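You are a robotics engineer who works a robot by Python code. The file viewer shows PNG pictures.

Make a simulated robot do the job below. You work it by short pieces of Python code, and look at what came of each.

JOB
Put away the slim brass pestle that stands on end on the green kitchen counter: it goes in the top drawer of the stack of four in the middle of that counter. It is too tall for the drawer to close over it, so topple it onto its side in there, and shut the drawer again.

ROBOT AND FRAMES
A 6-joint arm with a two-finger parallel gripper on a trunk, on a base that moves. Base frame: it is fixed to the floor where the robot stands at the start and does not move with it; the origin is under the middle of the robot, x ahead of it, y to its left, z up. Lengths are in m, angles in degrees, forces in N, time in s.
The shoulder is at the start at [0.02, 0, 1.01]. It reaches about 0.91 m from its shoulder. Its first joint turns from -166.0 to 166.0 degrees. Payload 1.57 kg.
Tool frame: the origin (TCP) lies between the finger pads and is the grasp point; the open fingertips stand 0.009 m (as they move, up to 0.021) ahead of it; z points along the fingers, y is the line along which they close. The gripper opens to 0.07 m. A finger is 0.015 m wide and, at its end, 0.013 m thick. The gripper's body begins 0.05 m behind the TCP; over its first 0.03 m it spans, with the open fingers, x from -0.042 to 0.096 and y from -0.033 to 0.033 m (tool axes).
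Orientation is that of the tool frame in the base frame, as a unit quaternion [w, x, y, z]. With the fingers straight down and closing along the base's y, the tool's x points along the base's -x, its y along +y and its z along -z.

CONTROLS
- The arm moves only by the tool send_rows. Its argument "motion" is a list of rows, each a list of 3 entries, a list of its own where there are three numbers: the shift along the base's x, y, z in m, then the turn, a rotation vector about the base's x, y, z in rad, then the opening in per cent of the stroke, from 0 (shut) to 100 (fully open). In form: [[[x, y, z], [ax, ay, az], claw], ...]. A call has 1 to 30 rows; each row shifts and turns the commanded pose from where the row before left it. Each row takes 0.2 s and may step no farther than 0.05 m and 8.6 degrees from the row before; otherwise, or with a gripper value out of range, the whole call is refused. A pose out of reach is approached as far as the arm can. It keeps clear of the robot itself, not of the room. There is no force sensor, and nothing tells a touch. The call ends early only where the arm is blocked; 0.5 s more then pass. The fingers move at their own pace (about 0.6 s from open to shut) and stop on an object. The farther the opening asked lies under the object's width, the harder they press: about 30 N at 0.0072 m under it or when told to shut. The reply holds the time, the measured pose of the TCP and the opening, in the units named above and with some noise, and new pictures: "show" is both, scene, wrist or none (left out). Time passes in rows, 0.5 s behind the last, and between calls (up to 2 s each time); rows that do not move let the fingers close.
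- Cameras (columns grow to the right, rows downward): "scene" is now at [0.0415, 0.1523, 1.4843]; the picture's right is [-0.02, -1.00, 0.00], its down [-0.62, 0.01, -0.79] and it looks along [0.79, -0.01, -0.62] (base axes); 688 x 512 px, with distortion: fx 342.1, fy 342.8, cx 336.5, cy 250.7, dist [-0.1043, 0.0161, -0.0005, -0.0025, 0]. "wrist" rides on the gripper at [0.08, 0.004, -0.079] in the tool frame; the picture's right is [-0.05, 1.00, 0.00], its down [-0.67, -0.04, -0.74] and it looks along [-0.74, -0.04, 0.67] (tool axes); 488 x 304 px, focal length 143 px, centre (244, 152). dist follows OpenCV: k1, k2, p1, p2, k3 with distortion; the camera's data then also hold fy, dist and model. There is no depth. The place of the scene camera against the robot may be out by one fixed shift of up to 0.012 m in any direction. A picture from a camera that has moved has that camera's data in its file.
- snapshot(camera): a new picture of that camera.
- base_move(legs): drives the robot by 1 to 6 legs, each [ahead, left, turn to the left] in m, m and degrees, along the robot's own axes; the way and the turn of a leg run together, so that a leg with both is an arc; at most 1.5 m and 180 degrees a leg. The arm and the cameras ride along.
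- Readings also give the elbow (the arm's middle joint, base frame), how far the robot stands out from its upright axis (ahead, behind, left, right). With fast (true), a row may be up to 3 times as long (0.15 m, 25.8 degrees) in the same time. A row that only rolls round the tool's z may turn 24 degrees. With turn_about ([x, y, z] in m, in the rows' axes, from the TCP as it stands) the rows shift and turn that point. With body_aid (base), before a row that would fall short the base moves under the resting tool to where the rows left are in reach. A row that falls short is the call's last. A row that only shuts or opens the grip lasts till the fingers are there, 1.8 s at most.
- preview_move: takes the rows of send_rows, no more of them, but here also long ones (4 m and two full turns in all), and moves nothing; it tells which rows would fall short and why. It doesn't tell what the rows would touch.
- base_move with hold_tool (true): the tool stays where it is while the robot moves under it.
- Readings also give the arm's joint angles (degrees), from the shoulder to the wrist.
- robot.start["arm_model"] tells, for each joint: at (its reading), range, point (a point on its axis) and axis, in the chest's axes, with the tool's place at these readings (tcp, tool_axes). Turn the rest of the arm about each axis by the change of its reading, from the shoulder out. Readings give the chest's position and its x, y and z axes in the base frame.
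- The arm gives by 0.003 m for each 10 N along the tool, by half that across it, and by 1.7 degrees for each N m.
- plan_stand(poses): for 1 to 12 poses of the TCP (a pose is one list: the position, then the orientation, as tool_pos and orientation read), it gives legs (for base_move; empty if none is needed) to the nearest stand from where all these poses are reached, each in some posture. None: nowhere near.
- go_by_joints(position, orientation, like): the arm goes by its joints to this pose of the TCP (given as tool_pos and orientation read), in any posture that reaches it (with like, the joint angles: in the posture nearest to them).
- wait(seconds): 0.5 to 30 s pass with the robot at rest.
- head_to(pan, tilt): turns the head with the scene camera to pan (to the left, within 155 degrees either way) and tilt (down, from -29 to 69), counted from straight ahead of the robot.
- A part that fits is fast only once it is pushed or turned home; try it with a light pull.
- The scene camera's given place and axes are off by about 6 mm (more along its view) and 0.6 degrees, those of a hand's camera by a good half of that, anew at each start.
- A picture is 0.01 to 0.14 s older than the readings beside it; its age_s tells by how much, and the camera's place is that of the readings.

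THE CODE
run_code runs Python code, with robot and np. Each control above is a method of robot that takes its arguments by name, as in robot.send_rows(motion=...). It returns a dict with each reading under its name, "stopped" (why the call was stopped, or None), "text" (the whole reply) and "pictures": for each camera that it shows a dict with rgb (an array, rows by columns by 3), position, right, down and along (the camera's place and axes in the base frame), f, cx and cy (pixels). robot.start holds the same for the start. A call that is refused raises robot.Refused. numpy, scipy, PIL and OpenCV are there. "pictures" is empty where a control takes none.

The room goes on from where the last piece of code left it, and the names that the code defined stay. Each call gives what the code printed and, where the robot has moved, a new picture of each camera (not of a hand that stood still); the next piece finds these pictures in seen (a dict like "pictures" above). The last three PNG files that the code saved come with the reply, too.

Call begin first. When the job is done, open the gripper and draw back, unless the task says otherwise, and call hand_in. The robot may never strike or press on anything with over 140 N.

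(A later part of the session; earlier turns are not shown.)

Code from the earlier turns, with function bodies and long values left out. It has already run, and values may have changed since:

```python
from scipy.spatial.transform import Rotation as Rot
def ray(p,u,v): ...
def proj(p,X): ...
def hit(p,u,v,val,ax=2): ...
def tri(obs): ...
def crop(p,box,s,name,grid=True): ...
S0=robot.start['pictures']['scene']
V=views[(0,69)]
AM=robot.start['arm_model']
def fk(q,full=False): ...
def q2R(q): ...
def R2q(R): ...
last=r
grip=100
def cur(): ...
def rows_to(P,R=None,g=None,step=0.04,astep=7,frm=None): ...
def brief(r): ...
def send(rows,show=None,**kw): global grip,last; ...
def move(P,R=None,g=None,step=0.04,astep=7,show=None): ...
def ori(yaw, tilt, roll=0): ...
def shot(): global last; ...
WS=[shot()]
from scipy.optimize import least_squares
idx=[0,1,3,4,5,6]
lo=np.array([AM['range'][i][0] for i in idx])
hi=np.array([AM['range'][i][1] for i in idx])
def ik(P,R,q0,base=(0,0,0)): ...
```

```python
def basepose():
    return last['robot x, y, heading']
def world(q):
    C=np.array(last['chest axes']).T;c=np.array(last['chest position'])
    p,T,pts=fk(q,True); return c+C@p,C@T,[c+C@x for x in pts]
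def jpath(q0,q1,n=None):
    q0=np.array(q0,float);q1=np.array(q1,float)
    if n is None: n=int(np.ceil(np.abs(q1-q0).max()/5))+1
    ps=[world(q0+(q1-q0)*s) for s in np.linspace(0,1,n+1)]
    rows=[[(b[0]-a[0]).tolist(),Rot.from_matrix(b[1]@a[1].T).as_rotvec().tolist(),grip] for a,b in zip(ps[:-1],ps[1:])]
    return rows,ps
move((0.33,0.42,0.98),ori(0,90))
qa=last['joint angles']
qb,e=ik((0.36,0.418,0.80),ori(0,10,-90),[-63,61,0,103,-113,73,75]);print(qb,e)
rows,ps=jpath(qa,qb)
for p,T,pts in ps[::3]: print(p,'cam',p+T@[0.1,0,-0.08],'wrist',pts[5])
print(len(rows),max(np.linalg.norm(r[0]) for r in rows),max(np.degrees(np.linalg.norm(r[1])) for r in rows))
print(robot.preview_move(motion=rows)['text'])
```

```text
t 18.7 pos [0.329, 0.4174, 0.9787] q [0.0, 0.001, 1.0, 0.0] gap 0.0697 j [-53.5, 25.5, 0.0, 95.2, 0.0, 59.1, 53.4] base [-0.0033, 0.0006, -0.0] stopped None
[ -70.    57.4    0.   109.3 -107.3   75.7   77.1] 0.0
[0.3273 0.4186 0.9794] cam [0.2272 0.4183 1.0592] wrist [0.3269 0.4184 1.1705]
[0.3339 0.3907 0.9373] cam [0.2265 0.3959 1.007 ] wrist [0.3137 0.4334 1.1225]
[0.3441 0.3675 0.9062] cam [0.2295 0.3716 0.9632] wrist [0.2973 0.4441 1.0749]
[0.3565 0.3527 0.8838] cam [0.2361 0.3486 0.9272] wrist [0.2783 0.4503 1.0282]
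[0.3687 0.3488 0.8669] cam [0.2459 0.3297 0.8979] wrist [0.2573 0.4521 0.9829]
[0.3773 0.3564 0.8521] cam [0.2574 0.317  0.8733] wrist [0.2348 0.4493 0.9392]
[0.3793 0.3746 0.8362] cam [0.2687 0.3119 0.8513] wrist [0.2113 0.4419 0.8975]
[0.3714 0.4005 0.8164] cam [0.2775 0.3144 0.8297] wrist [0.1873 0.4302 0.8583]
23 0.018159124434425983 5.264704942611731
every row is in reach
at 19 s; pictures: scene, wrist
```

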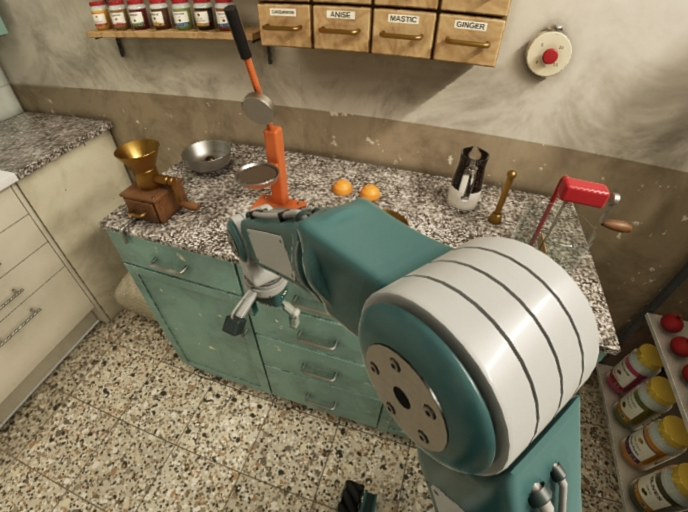

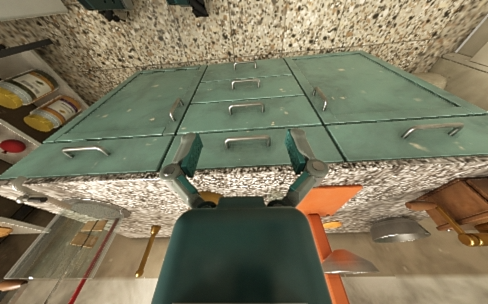

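```python
WS.append(shot())
send(rows)
move((0.42,0.418,0.797),ori(0,10,-90),g=70)
WS.append(shot())
r=robot.head_to(pan=30,tilt=58); last=r
w=WS[-1]
print(proj(w,[[0.5288,0.3624,0.785],[0.5265,0.4743,0.784],[0.496,0.418,0.785],w['tcp']]))
crop(w,(124,20,364,220),5,'a.png')
```

```text
t 24.3 pos [0.3599, 0.422, 0.8004] q [0.453, -0.541, 0.542, -0.456] gap 0.0697 j [-70.3, 57.3, 0.0, 109.1, -106.7, 75.8, 76.6] base [-0.0032, 0.0006, -0.0] stopped None
t 25.2 pos [0.4224, 0.4183, 0.7942] q [-0.454, 0.543, -0.542, 0.453] gap 0.0487 j [-62.8, 59.2, 0.0, 104.4, -113.7, 72.7, 75.1] base [-0.0032, 0.0006, -0.0] stopped None
[[230.0573  29.8173]
 [240.0293 122.8191]
 [239.6618  98.3752]
 [243.0365 145.4552]]
at 27 s; pictures: scene, wrist, a.png
```

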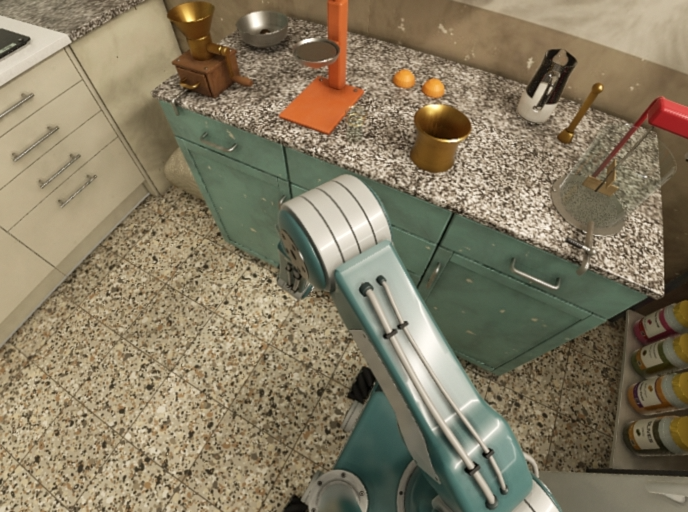

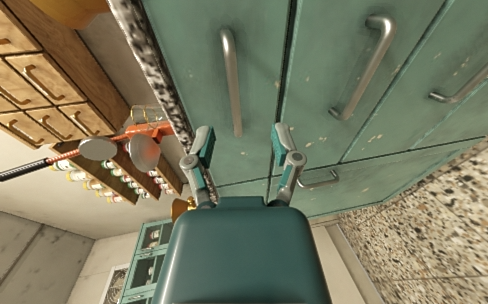

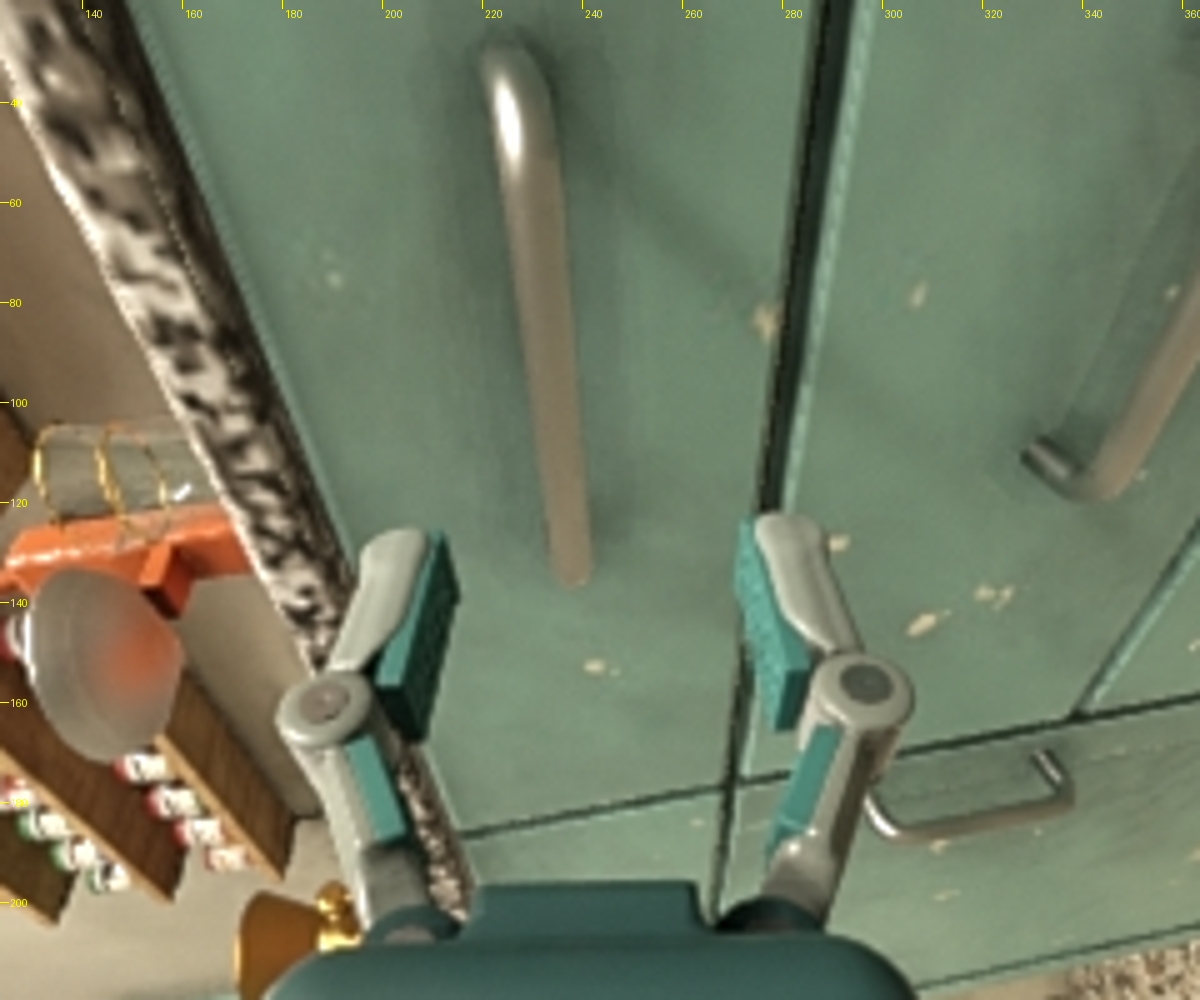

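```python
CAMP=np.mean([w['R'].T@(w['position']-w['tcp']) for w in WS],0)
CAMR=Rot.from_matrix([w['R'].T@np.stack([w['right'],w['down'],w['along']],1) for w in WS]).mean().as_matrix()
def meas(n=4):
    global last
    Ps=[];Rs=[]
    for i in range(n):
        last=robot.wait(seconds=0.5); p,R=cur(); Ps.append(p);Rs.append(R)
    return np.mean(Ps,0),Rot.from_matrix(Rs).mean().as_matrix()
def shot(n=4):
    P,R=meas(n)
    p=dict(robot.snapshot(camera='wrist')['pictures']['wrist']); p['tcp'],p['R']=P,R
    p['position']=P+R@CAMP; C=R@CAMR; p['right'],p['down'],p['along']=C.T
    return p
CP,CR=meas(6);print(CP,CAMP)
def go(P=None,R=None,g=None,step=0.04,astep=7,show=None,d=None):
    global CP,CR
    P=CP if P is None else np.array(P,float)
    if d is not None: P=P+np.array(d)
    R=CR if R is None else R
    r=send(rows_to(P,R,g,step,astep,frm=(CP,CR)),show)
    if r['stopped']: CP,CR=meas()
    else: CP,CR=P.copy(),R.copy()
    return r
go((0.465,0.418,0.795),ori(0,10,-90),g=60,step=0.02)
w=shot();WS.append(w);print(w['tcp'])
print(proj(w,[[0.5288,0.3624,0.79],[0.5265,0.4743,0.79],[0.496,0.418,0.79],w['tcp']]))
crop(w,(124,0,364,220),5,'a.png')
```

```text
[0.422  0.4183 0.7942] [ 0.0809  0.004  -0.078 ]
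t 31.0 pos [0.464, 0.4196, 0.7961] q [-0.454, 0.543, -0.54, 0.455] gap 0.0415 j [-58.5, 60.4, 0.0, 100.3, -117.2, 70.4, 72.4] base [-0.0032, 0.0006, -0.0] stopped None
[0.4649 0.4173 0.7961]
[[234.4476  41.433 ]
 [242.7075 143.1896]
 [244.8543 122.8395]
 [244.2205 146.7926]]
at 33 s; pictures: scene, wrist, a.png
```

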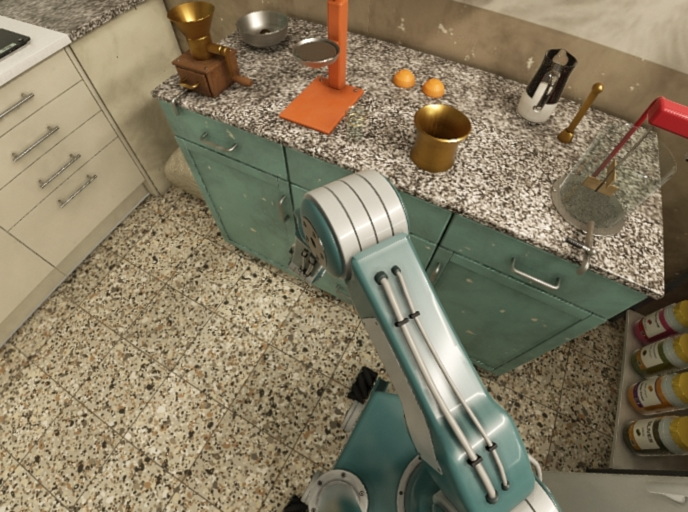

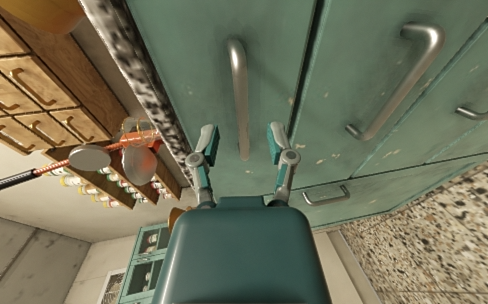

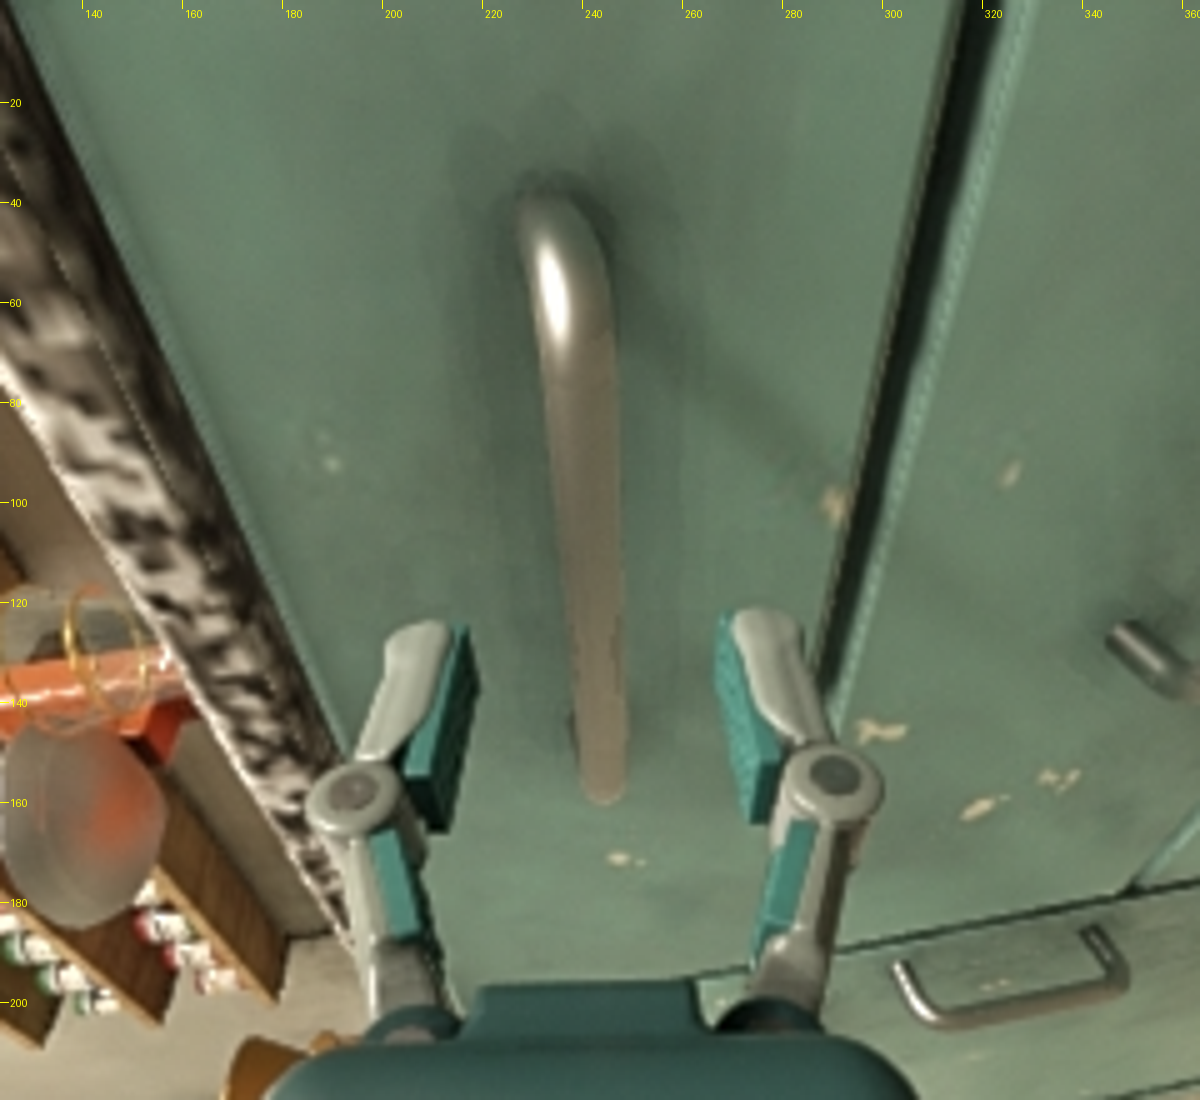

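```python
go((0.495,0.418,0.791),step=0.015)
go(g=0); go(g=0)
w=shot(2);print(w['tcp'])
crop(w,(124,0,364,220),4,'a.png')
crop(WS[1],(180,40,488,130),4,'b.png')
crop(WS[5],(0,90,488,190),3,'c.png')
```

```text
t 34.2 pos [0.4916, 0.4171, 0.7919] q [-0.454, 0.544, -0.54, 0.455] gap 0.0415 j [-55.7, 61.7, 0.0, 97.3, -119.4, 68.8, 71.3] base [-0.0032, 0.0006, -0.0] stopped None
t 35.0 pos [0.4908, 0.4163, 0.7919] q [-0.453, 0.542, -0.541, 0.456] gap 0.0106 j [-55.8, 61.9, 0.0, 97.1, -119.0, 69.1, 71.3] base [-0.0033, 0.0006, -0.0] stopped None
t 35.3 pos [0.4909, 0.4163, 0.7919] q [-0.453, 0.542, -0.54, 0.457] gap 0.0106 j [-55.8, 61.9, 0.0, 97.1, -119.0, 69.1, 71.3] base [-0.0032, 0.0006, -0.0] stopped None
[0.4909 0.4163 0.7919]
at 36 s; pictures: scene, wrist, a.png, b.png, c.png
```

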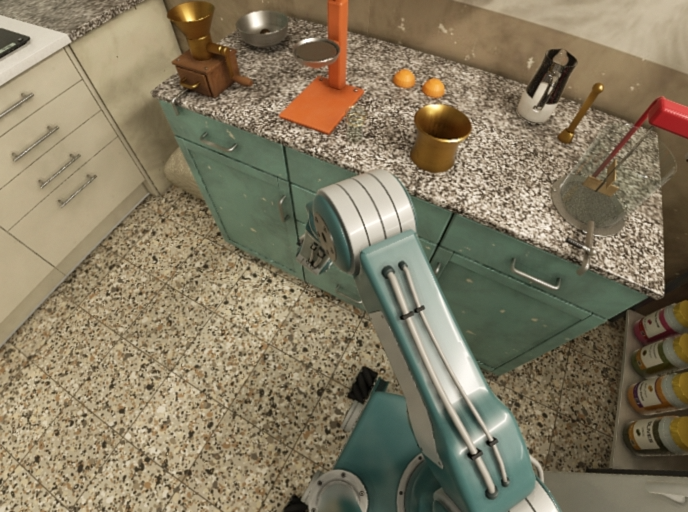

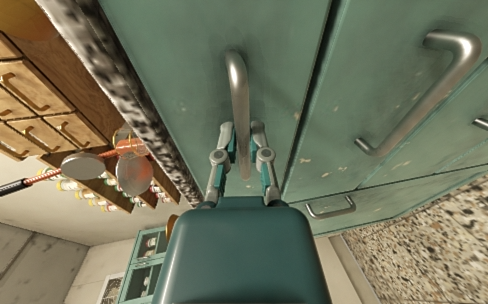

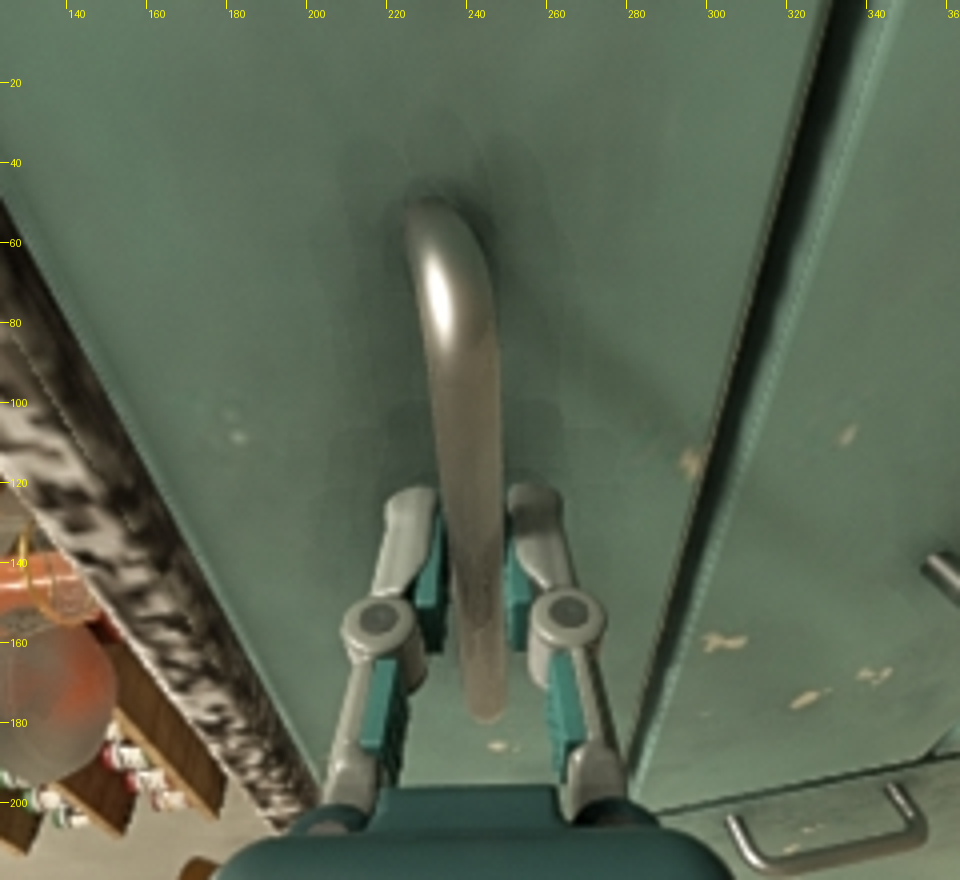

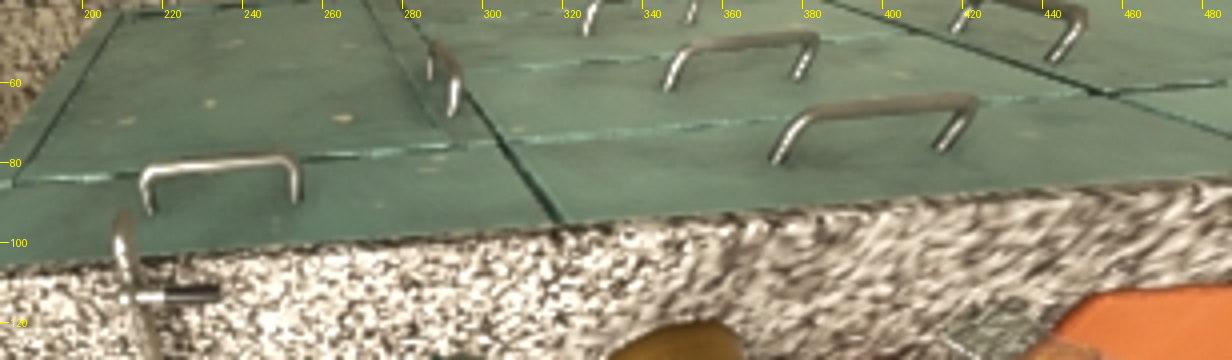

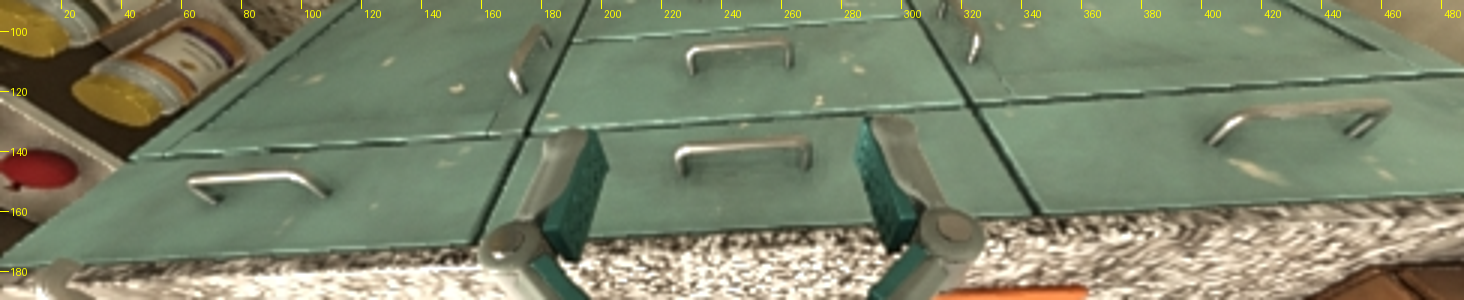

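```python
pts=np.array([hit(WS[5],u,v,0.789) for u,v in [(71,157),(108,154.5),(227.5,147),(267.5,145),(402.5,137.5),(449,134.5)]]);print(pts,np.polyfit(pts[:,1],pts[:,0],1))
pts=np.array([hit(WS[1],u,v,0.789) for u,v in [(217,92.5),(253.5,89.5),(373,80),(414,77)]]);print(pts,np.polyfit(pts[:,1],pts[:,0],1))
print(world(last['joint angles'])[0])
go(d=(-0.06,0,0),step=0.008)
print(world(last['joint angles'])[0],CP)
```

```text
[[ 0.5384 -0.0936  0.789 ]
 [ 0.5337  0.0213  0.789 ]
 [ 0.5218  0.3635  0.789 ]
 [ 0.5201  0.4699  0.789 ]
 [ 0.5118  0.8058  0.789 ]
 [ 0.5077  0.9124  0.789 ]] [-0.0295  0.5344]
[[ 0.5388 -0.0896  0.789 ]
 [ 0.5355  0.0205  0.789 ]
 [ 0.5264  0.3583  0.789 ]
 [ 0.5242  0.4675  0.789 ]] [-0.0264  0.5362]
[0.4894 0.4159 0.7932]
t 38.3 pos [0.4324, 0.4147, 0.791] q [-0.451, 0.543, -0.54, 0.457] gap 0.0106 j [-61.6, 59.8, 0.0, 103.7, -114.6, 72.8, 74.6] base [-0.0032, 0.0006, -0.0] stopped None
[0.4323 0.4136 0.7936] [0.435 0.418 0.791]
at 38 s; pictures: scene, wrist
```

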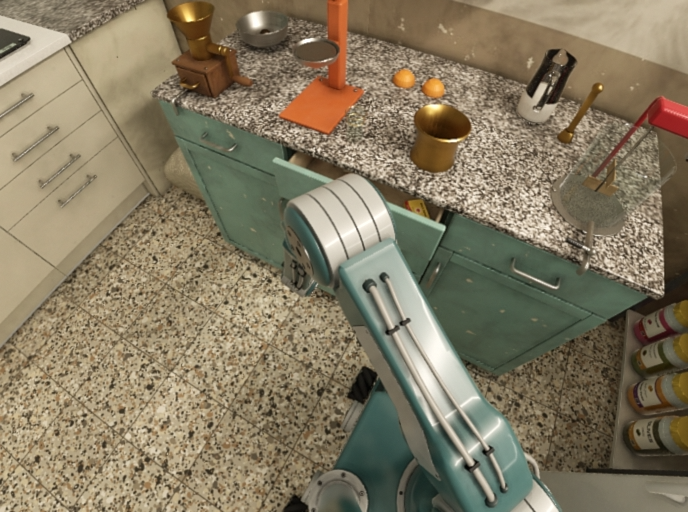

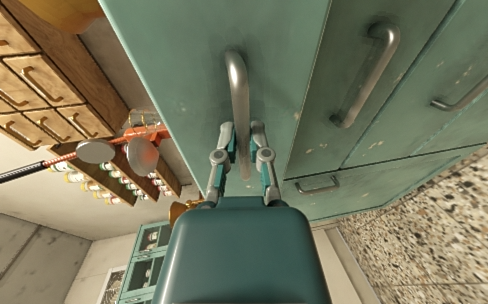

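```python
N=np.array([1,0.028,0]);N/=np.linalg.norm(N)
H0=np.array([0.495,0.418,0.791])
go(H0-0.15*N,step=0.008)
go(H0-0.22*N,step=0.008)
print(world(last['joint angles'])[0],CP)
```

```text
t 41.0 pos [0.3437, 0.4132, 0.7918] q [-0.451, 0.543, -0.541, 0.458] gap 0.0106 j [-71.7, 57.8, 0.0, 111.1, -105.8, 76.8, 78.9] base [-0.0032, 0.0007, -0.0] stopped None
t 43.1 pos [0.2752, 0.4098, 0.7905] q [-0.451, 0.543, -0.541, 0.458] gap 0.0106 j [-80.9, 56.9, 0.0, 114.8, -97.2, 78.9, 81.4] base [-0.0032, 0.0005, -0.0] stopped None
[0.2734 0.4093 0.7927] [0.2751 0.4118 0.791 ]
at 43 s; pictures: scene, wrist
```

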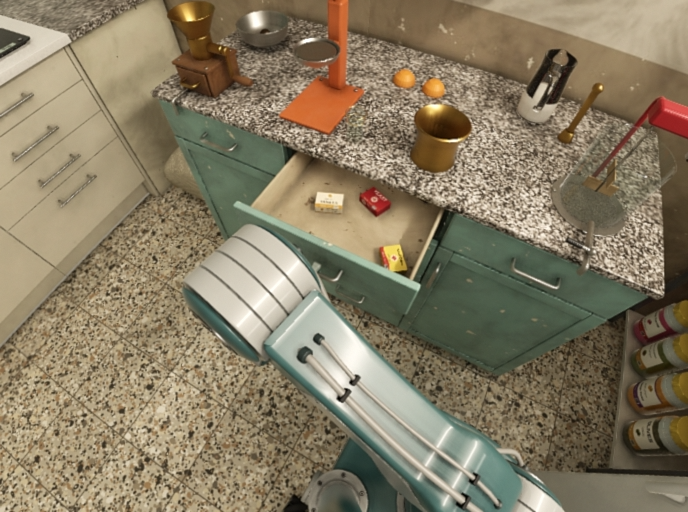

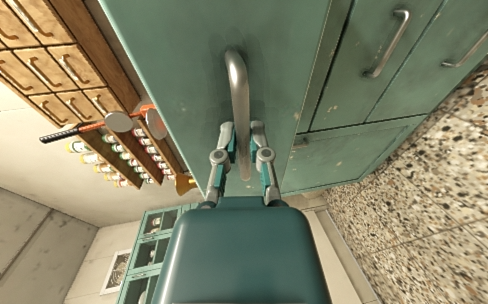

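```python
go(g=60);go(g=60)
w=shot(1);WH=w
go(d=-0.055*N,step=0.015)
go((0.21,0.43,0.96),step=0.03)
S2=robot.snapshot(camera='scene')['pictures']['scene']
qa=last['joint angles']
qb,e=ik((0.40,0.42,0.98),ori(0,90),[-53,25,0,95,0,59,53]);print(qb,e)
rows,ps=jpath(qa,qb)
for p,T,pts in ps[::3]: print(p,'cam',p+T@[0.1,0,-0.08],'wrist',pts[5])
print(robot.preview_move(motion=rows)['text'])
crop(S2,(220,130,460,310),5,'a.png')
```

```text
t 43.9 pos [0.2735, 0.4098, 0.7944] q [0.453, -0.54, 0.541, -0.459] gap 0.0418 j [-81.1, 56.8, 0.0, 114.8, -97.1, 79.3, 81.5] base [-0.0033, 0.0006, -0.0] stopped None
t 44.2 pos [0.2737, 0.4098, 0.7941] q [0.453, -0.54, 0.541, -0.459] gap 0.0418 j [-81.1, 56.8, 0.0, 114.8, -97.1, 79.3, 81.5] base [-0.0032, 0.0006, -0.0] stopped None
t 46.5 pos [0.2167, 0.4086, 0.7932] q [0.453, -0.54, 0.541, -0.459] gap 0.0418 j [-88.8, 56.7, 0.0, 115.8, -89.6, 80.4, 82.4] base [-0.0032, 0.0006, -0.0] stopped None
t 48.2 pos [0.2105, 0.4298, 0.963] q [-0.453, 0.541, -0.541, 0.457] gap 0.0418 j [-89.7, 32.3, 0.0, 119.7, -85.4, 81.3, 61.5] base [-0.0032, 0.0006, -0.0] stopped None
[-47.8  32.9   0.   83.    0.   64.1  47.8] 0.0
[0.2105 0.4287 0.9643] cam [0.1312 0.3291 0.9784] wrist [0.0221 0.4296 0.9968]
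[0.2484 0.4066 0.9544] cam [0.1469 0.3314 0.9757] wrist [0.0748 0.4554 1.0179]
[0.2759 0.3909 0.9444] cam [0.1622 0.3411 0.9761] wrist [0.1329 0.4722 1.0417]
[0.2981 0.3851 0.9377] cam [0.181  0.3576 0.9818] wrist [0.1946 0.4789 1.0681]
[0.3207 0.3897 0.9376] cam [0.2066 0.3786 0.9946] wrist [0.258  0.4748 1.0968]
[0.3489 0.4023 0.9473] cam [0.2409 0.4004 1.0161] wrist [0.321  0.4598 1.1274]
[0.3862 0.4177 0.9693] cam [0.2844 0.4183 1.0471] wrist [0.3815 0.4339 1.1597]
every row is in reach
at 48 s; pictures: scene, wrist, a.png
```

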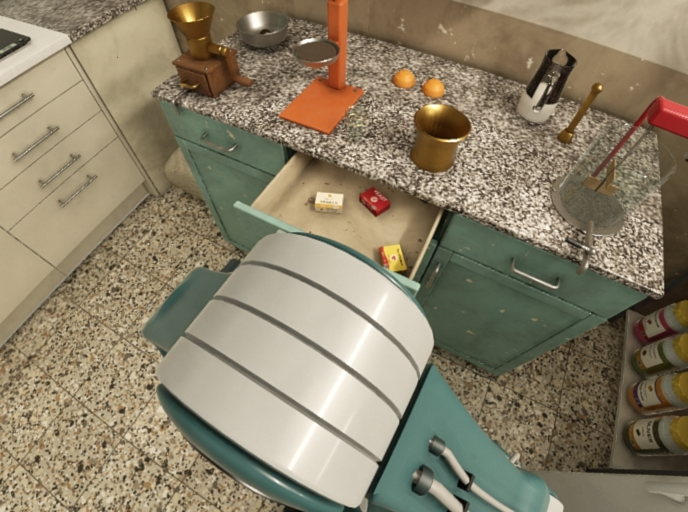

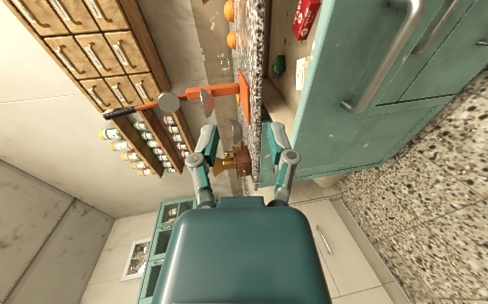

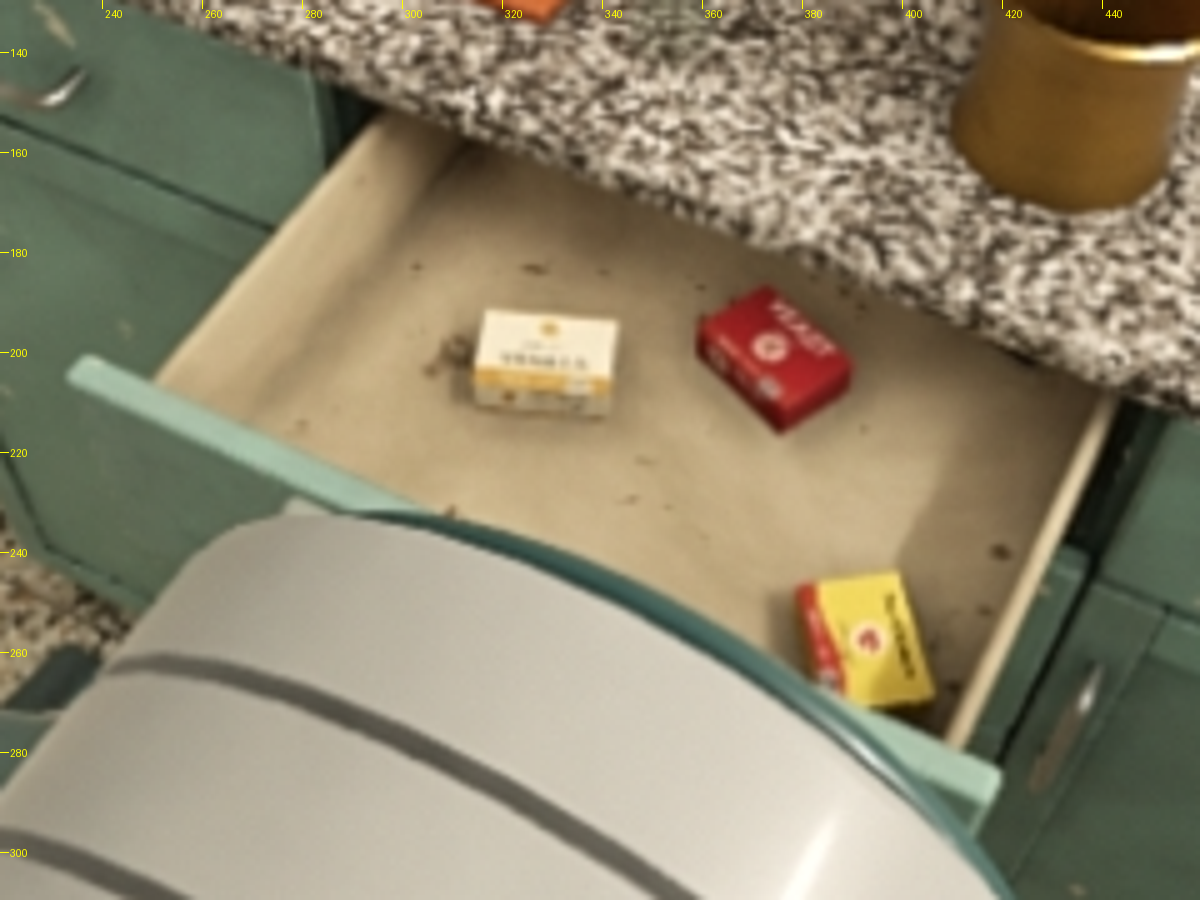

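```python
go(d=(0,0,0.02))
send(rows); CP,CR=meas(3)
DS=[]
for P,R in [((0.43,0.50,0.95),ori(0,90)),((0.43,0.34,0.95),ori(0,90)),((0.42,0.42,0.93),Rot.from_euler('y',15,degrees=True).as_matrix()@ori(0,90))]:
    go(P,R,g=100); DS.append(shot(3))
for w,n in zip(DS,'abc'): crop(w,(64,0,424,220),4,n+'.png')
```

```text
t 48.8 pos [0.2102, 0.4303, 0.9851] q [0.454, -0.541, 0.541, -0.457] gap 0.0418 j [-89.7, 29.4, 0.0, 119.5, -85.0, 81.6, 58.4] base [-0.0032, 0.0006, -0.0] stopped None
t 53.5 pos [0.397, 0.4223, 0.9972] q [0.001, 0.001, 1.0, -0.003] gap 0.0418 j [-48.3, 31.2, 0.0, 82.5, -0.4, 66.3, 48.6] base [-0.0032, 0.0006, -0.0] stopped None
t 56.1 pos [0.4288, 0.5002, 0.9511] q [0.001, 0.001, 1.0, -0.001] gap 0.07 j [-50.6, 47.5, 0.0, 61.8, 0.0, 70.5, 50.8] base [-0.0031, 0.0006, -0.0] stopped None
t 58.9 pos [0.4315, 0.3439, 0.9511] q [0.001, 0.001, 1.0, 0.001] gap 0.07 j [-39.8, 29.6, 0.0, 93.2, 0.0, 56.9, 39.9] base [-0.0032, 0.0007, -0.0] stopped None
t 61.5 pos [0.4202, 0.4225, 0.9321] q [-0.132, 0.001, 0.991, 0.0] gap 0.07 j [-43.1, 43.5, 0.0, 73.3, 10.7, 74.4, 39.3] base [-0.0032, 0.0006, -0.0] stopped None
at 63 s; pictures: scene, wrist, a.png, b.png, c.png
```

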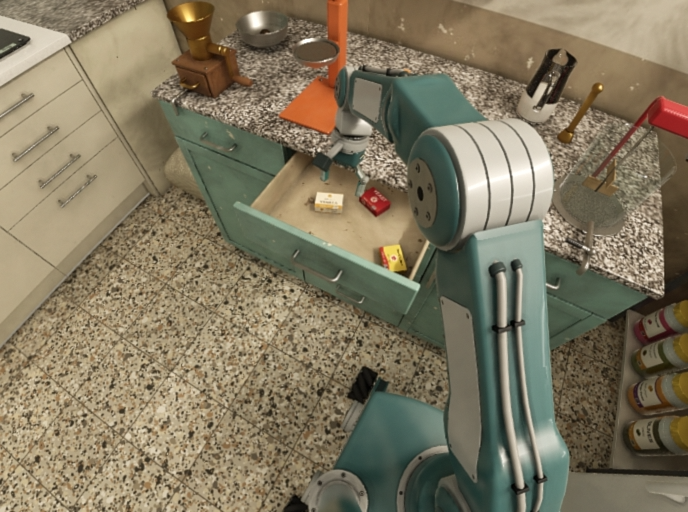

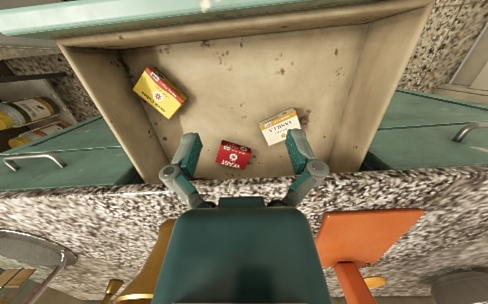

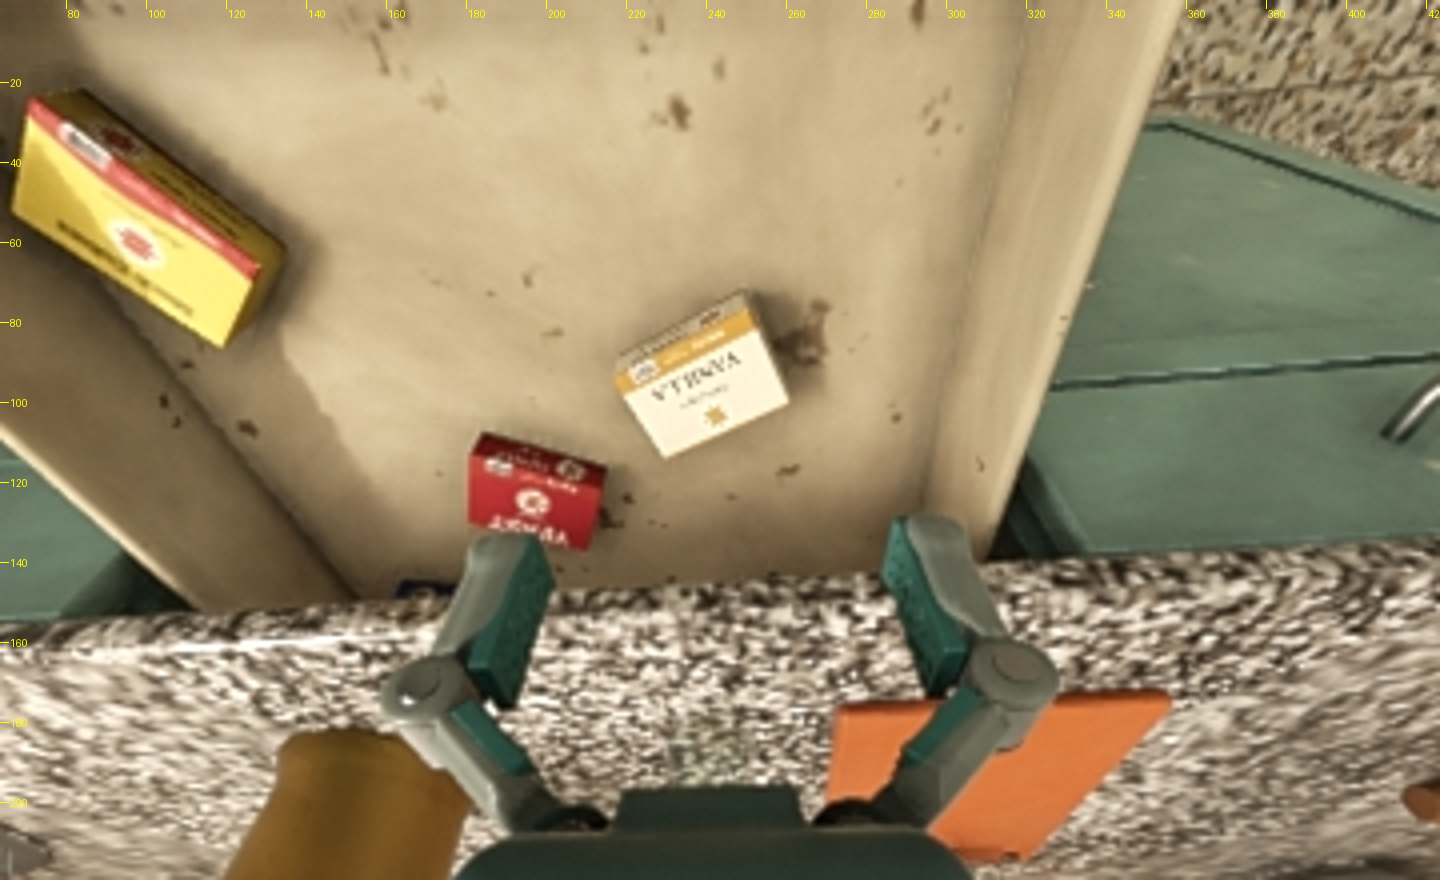

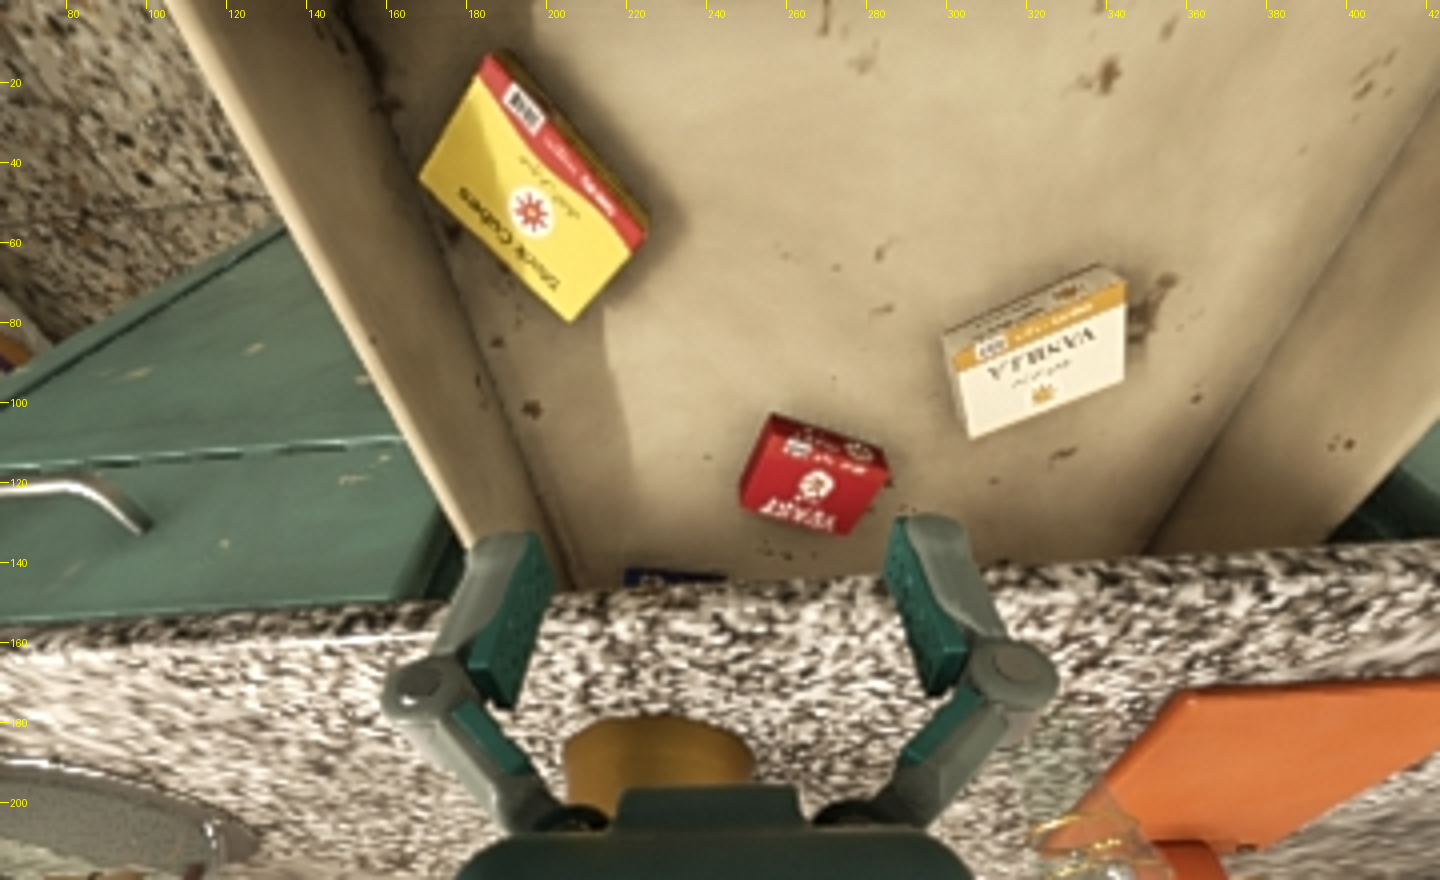

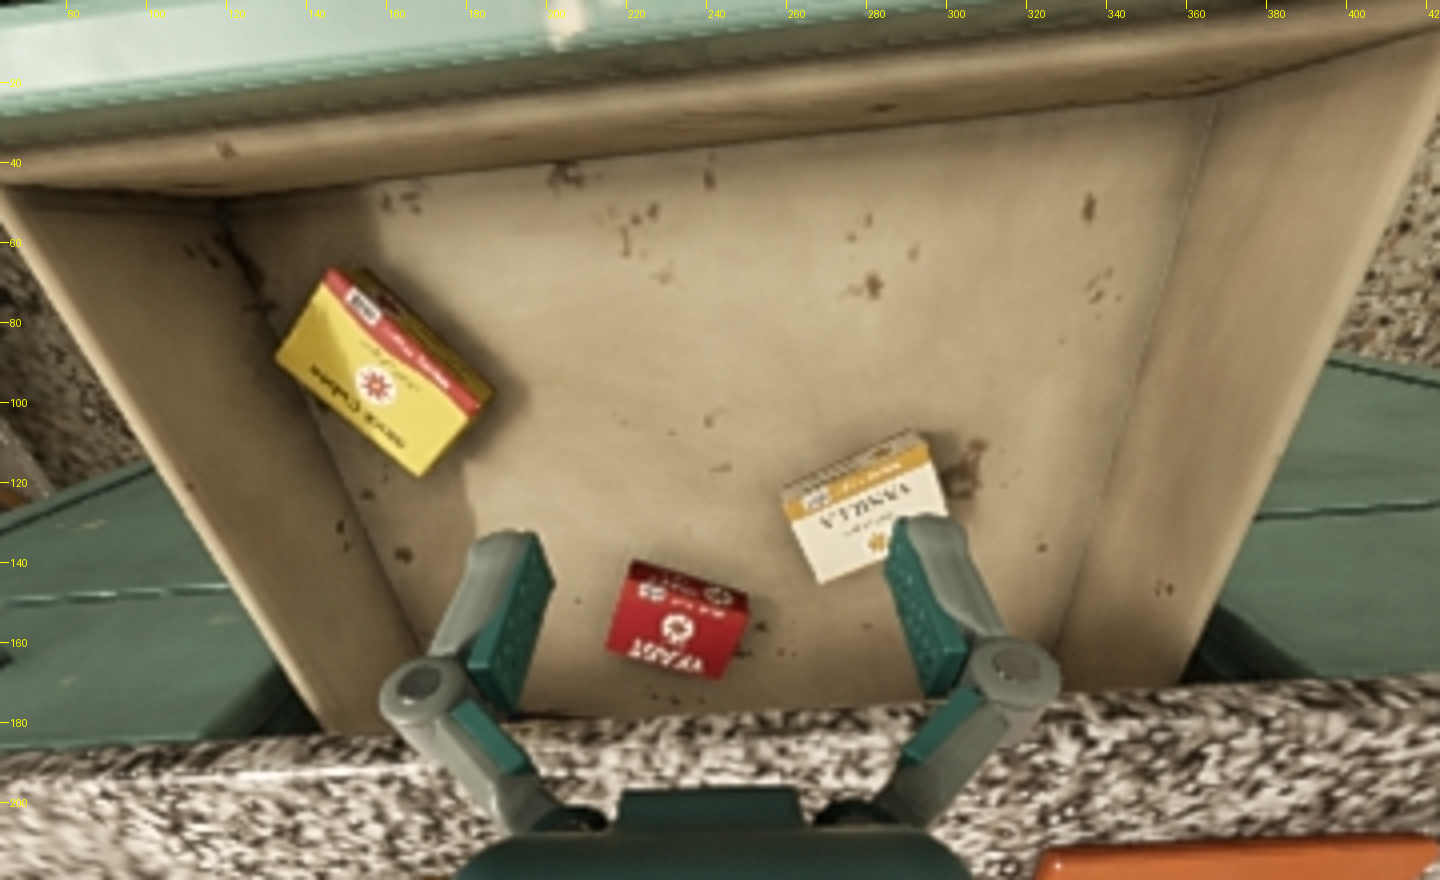

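```python
A,B,C=DS
st={'big':[(233,27.5),(340.5,17.5),(281.5,71)],'s2':[(125,106),(196.5,101.5),(164,138)],'s3':[(287.5,103.5),(362.5,99),(324,136)],'s4':[(201.5,82.5),(283.5,76.5),(243.5,116.5)],'s5':[(172,24.5),(279,15.5),(229.5,68.5)]}
zs=[]
for k,v in st.items():
    X,e=tri([(w,*p) for w,p in zip(DS,v)]);print(k,X,e);zs.append(X[2])
ZF=np.mean(zs);print('floor',ZF)
bx={'yel1':[(71,24),(185.5,13),(145.5,66.5)],'yel2':[(128,66.5),(224.5,58),(184,100.5)],'yel3':[(118.5,86),(206,80),(168,118.5)],'yel4':[(66,52),(168,44),(132,88)],
'van1':[(217,94),(301.5,89),(259,125)],'van2':[(251.5,75),(345,69),(295,109.5)],'van3':[(230,114),(306,109),(268.5,145)],'red':[(196.5,125),(267.5,120.5),(233,156.5)]}
for k,v in bx.items(): print(k,*tri([(w,*p) for w,p in zip(DS,v)]))
print('floor corners',hit(C,119,49,ZF),hit(C,367,23,ZF),hit(C,168,160,ZF),hit(C,328,160,ZF))
print('side top R',tri([(B,157,84.5),(C,110.5,121)]),'L',tri([(A,329,79),(C,382.5,112)]))
for z in (0.88,0.89): print('counter edge',hit(A,244,157,z),hit(A,100,162,z),hit(C,100,193,z))
print('front top',hit(C,205,6,0.86),hit(C,100,27,0.86))
```

```text
big [0.3834 0.4863 0.7461] [0.0, 0.0002, 0.0002]
s2 [0.4988 0.2398 0.7493] [0.0003, 0.0001, 0.0004]
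s3 [0.5147 0.5903 0.7438] [0.0003, 0.0013, 0.0015]
s4 [0.4609 0.4165 0.7442] [0.0002, 0.0002, 0.0003]
s5 [0.3753 0.3972 0.7477] [0.0005, 0.0009, 0.0007]
floor 0.7462256244430566
yel1 [0.3646 0.2722 0.7739] [0.0004, 0.0003, 0.0006]
yel2 [0.4178 0.3148 0.7724] [0.0009, 0.0007, 0.0012]
yel3 [0.4476 0.2776 0.7734] [0.0004, 0.0002, 0.0002]
yel4 [0.394  0.236  0.7746] [0.0, 0.0008, 0.0009]
van1 [0.4734 0.4467 0.7679] [0.0004, 0.002, 0.0023]
van2 [0.4455 0.5124 0.7653] [0.0007, 0.0012, 0.0005]
van3 [0.5173 0.4662 0.7684] [0.0007, 0.0005, 0.0011]
red [0.5397 0.389  0.7717] [0.0006, 0.0006, 0.0009]
floor corners [0.3386 0.222  0.7462] [0.3277 0.6062 0.7462] [0.5608 0.2256 0.7462] [0.578  0.6153 0.7462]
side top R (array([0.4283, 0.2251, 0.8304]), [0.0002, 0.0002]) L (array([0.4347, 0.6159, 0.8254]), [0.0011, 0.0011])
counter edge [0.5268 0.4949 0.88  ] [0.5266 0.2513 0.88  ] [0.5246 0.1932 0.88  ]
counter edge [0.5148 0.4955 0.89  ] [0.5146 0.2683 0.89  ] [0.5137 0.2089 0.89  ]
front top [0.3234 0.3932 0.86  ] [0.3317 0.2955 0.86  ]
at 63 s; pictures: none, as the robot has not moved
```

```python
go((0.40,0.30,1.02),ori(0,90))
go((0.36,0.05,1.02),ori(60,90))
go((0.33,0.0,1.0),ori(120,90))
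w1=shot(2)
crop(w1,(0,0,488,304),3,'a.png')
```

```text
t 64.3 pos [0.4046, 0.3016, 1.0197] q [0.001, -0.004, 1.0, 0.001] gap 0.07 j [-38.1, 18.4, 0.0, 98.8, 0.0, 62.6, 37.8] base [-0.0032, 0.0007, -0.0] stopped None
t 67.1 pos [0.3609, 0.052, 1.0189] q [-0.003, -0.499, 0.866, 0.003] gap 0.07 j [-8.2, -2.2, 0.0, 125.0, 0.4, 57.6, -52.0] base [-0.0032, 0.0006, -0.0] stopped None
t 69.4 pos [0.3324, 0.0002, 1.0008] q [-0.001, 0.867, -0.498, -0.003] gap 0.07 j [0.2, -5.8, 0.0, 132.1, 0.4, 53.9, -120.6] base [-0.0032, 0.0006, -0.0] stopped None
at 70 s; pictures: scene, wrist, a.png
```

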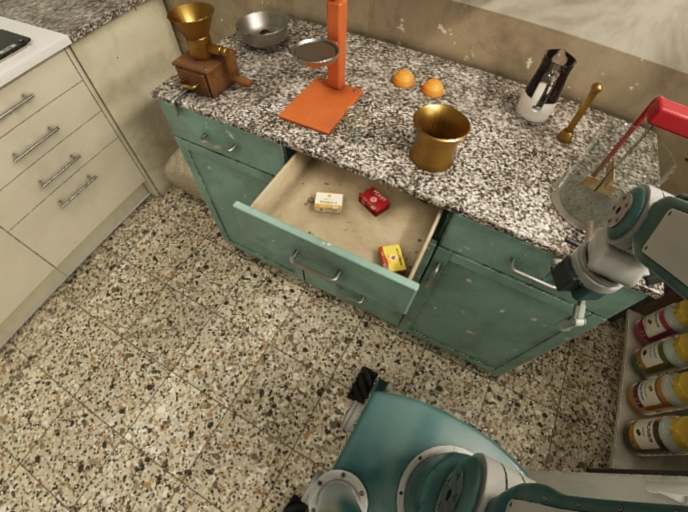

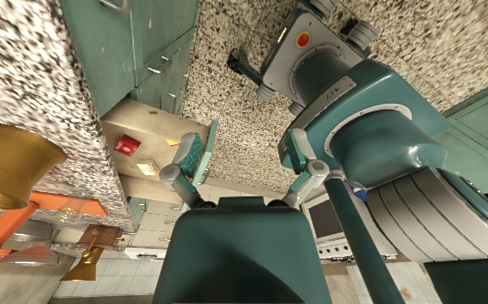

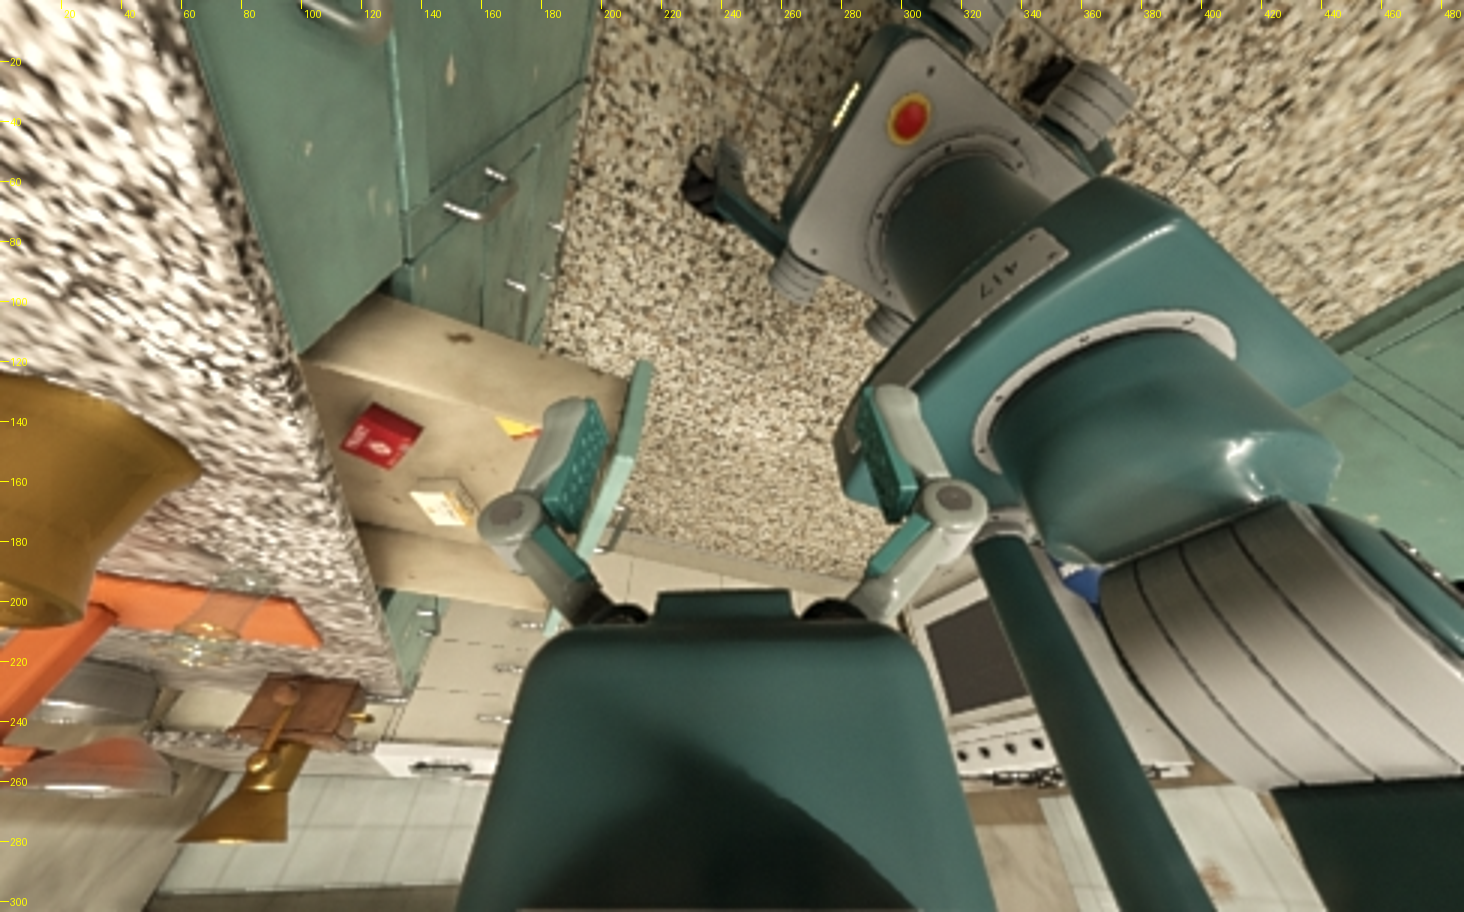

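```python
S3=seen['scene']
print('FL',tri([(w1,282,164.5),(S3,375,391)]),tri([(w1,282,164.5),(V,322,302)]))
print('BR',tri([(w1,449,126),(V,494,448)]))
for z in (0.7,0.75,0.8,0.83): print(z,hit(w1,282,164.5,z),hit(w1,391,74,z),hit(w1,449,126,z),'front mid',hit(w1,325,112,z))
print('wheel',hit(w1,227,60,0.06),hit(w1,238,47,0.06))
print(last['stands out'])
```

```text
FL (array([0.1242, 0.1802, 0.8337]), [0.0079, 0.0079]) (array([0.1328, 0.1725, 0.8426]), [0.0086, 0.0086])
BR (array([-0.1057, -0.1008,  0.838 ]), [0.0019, 0.0019])
0.7 [-0.0153  0.3071  0.7   ] [-0.0191 -0.1145  0.7   ] [-0.3749 -0.1148  0.7   ] front mid [0.0368 0.0348 0.7   ]
0.75 [0.0353 0.2571 0.75  ] [ 0.0321 -0.1088  0.75  ] [-0.2767 -0.1091  0.75  ] front mid [0.0805 0.0207 0.75  ]
0.8 [0.086 0.207 0.8  ] [ 0.0832 -0.1031  0.8   ] [-0.1785 -0.1033  0.8   ] front mid [0.1243 0.0067 0.8   ]
0.83 [0.1164 0.177  0.83  ] [ 0.1139 -0.0997  0.83  ] [-0.1195 -0.0999  0.83  ] front mid [ 0.1506 -0.0017  0.83  ]
wheel [0.3285 0.2322 0.06  ] [0.2961 0.1408 0.06  ]
[0.39, 0.33, 0.323, 0.286]
at 70 s; pictures: none, as the robot has not moved
```

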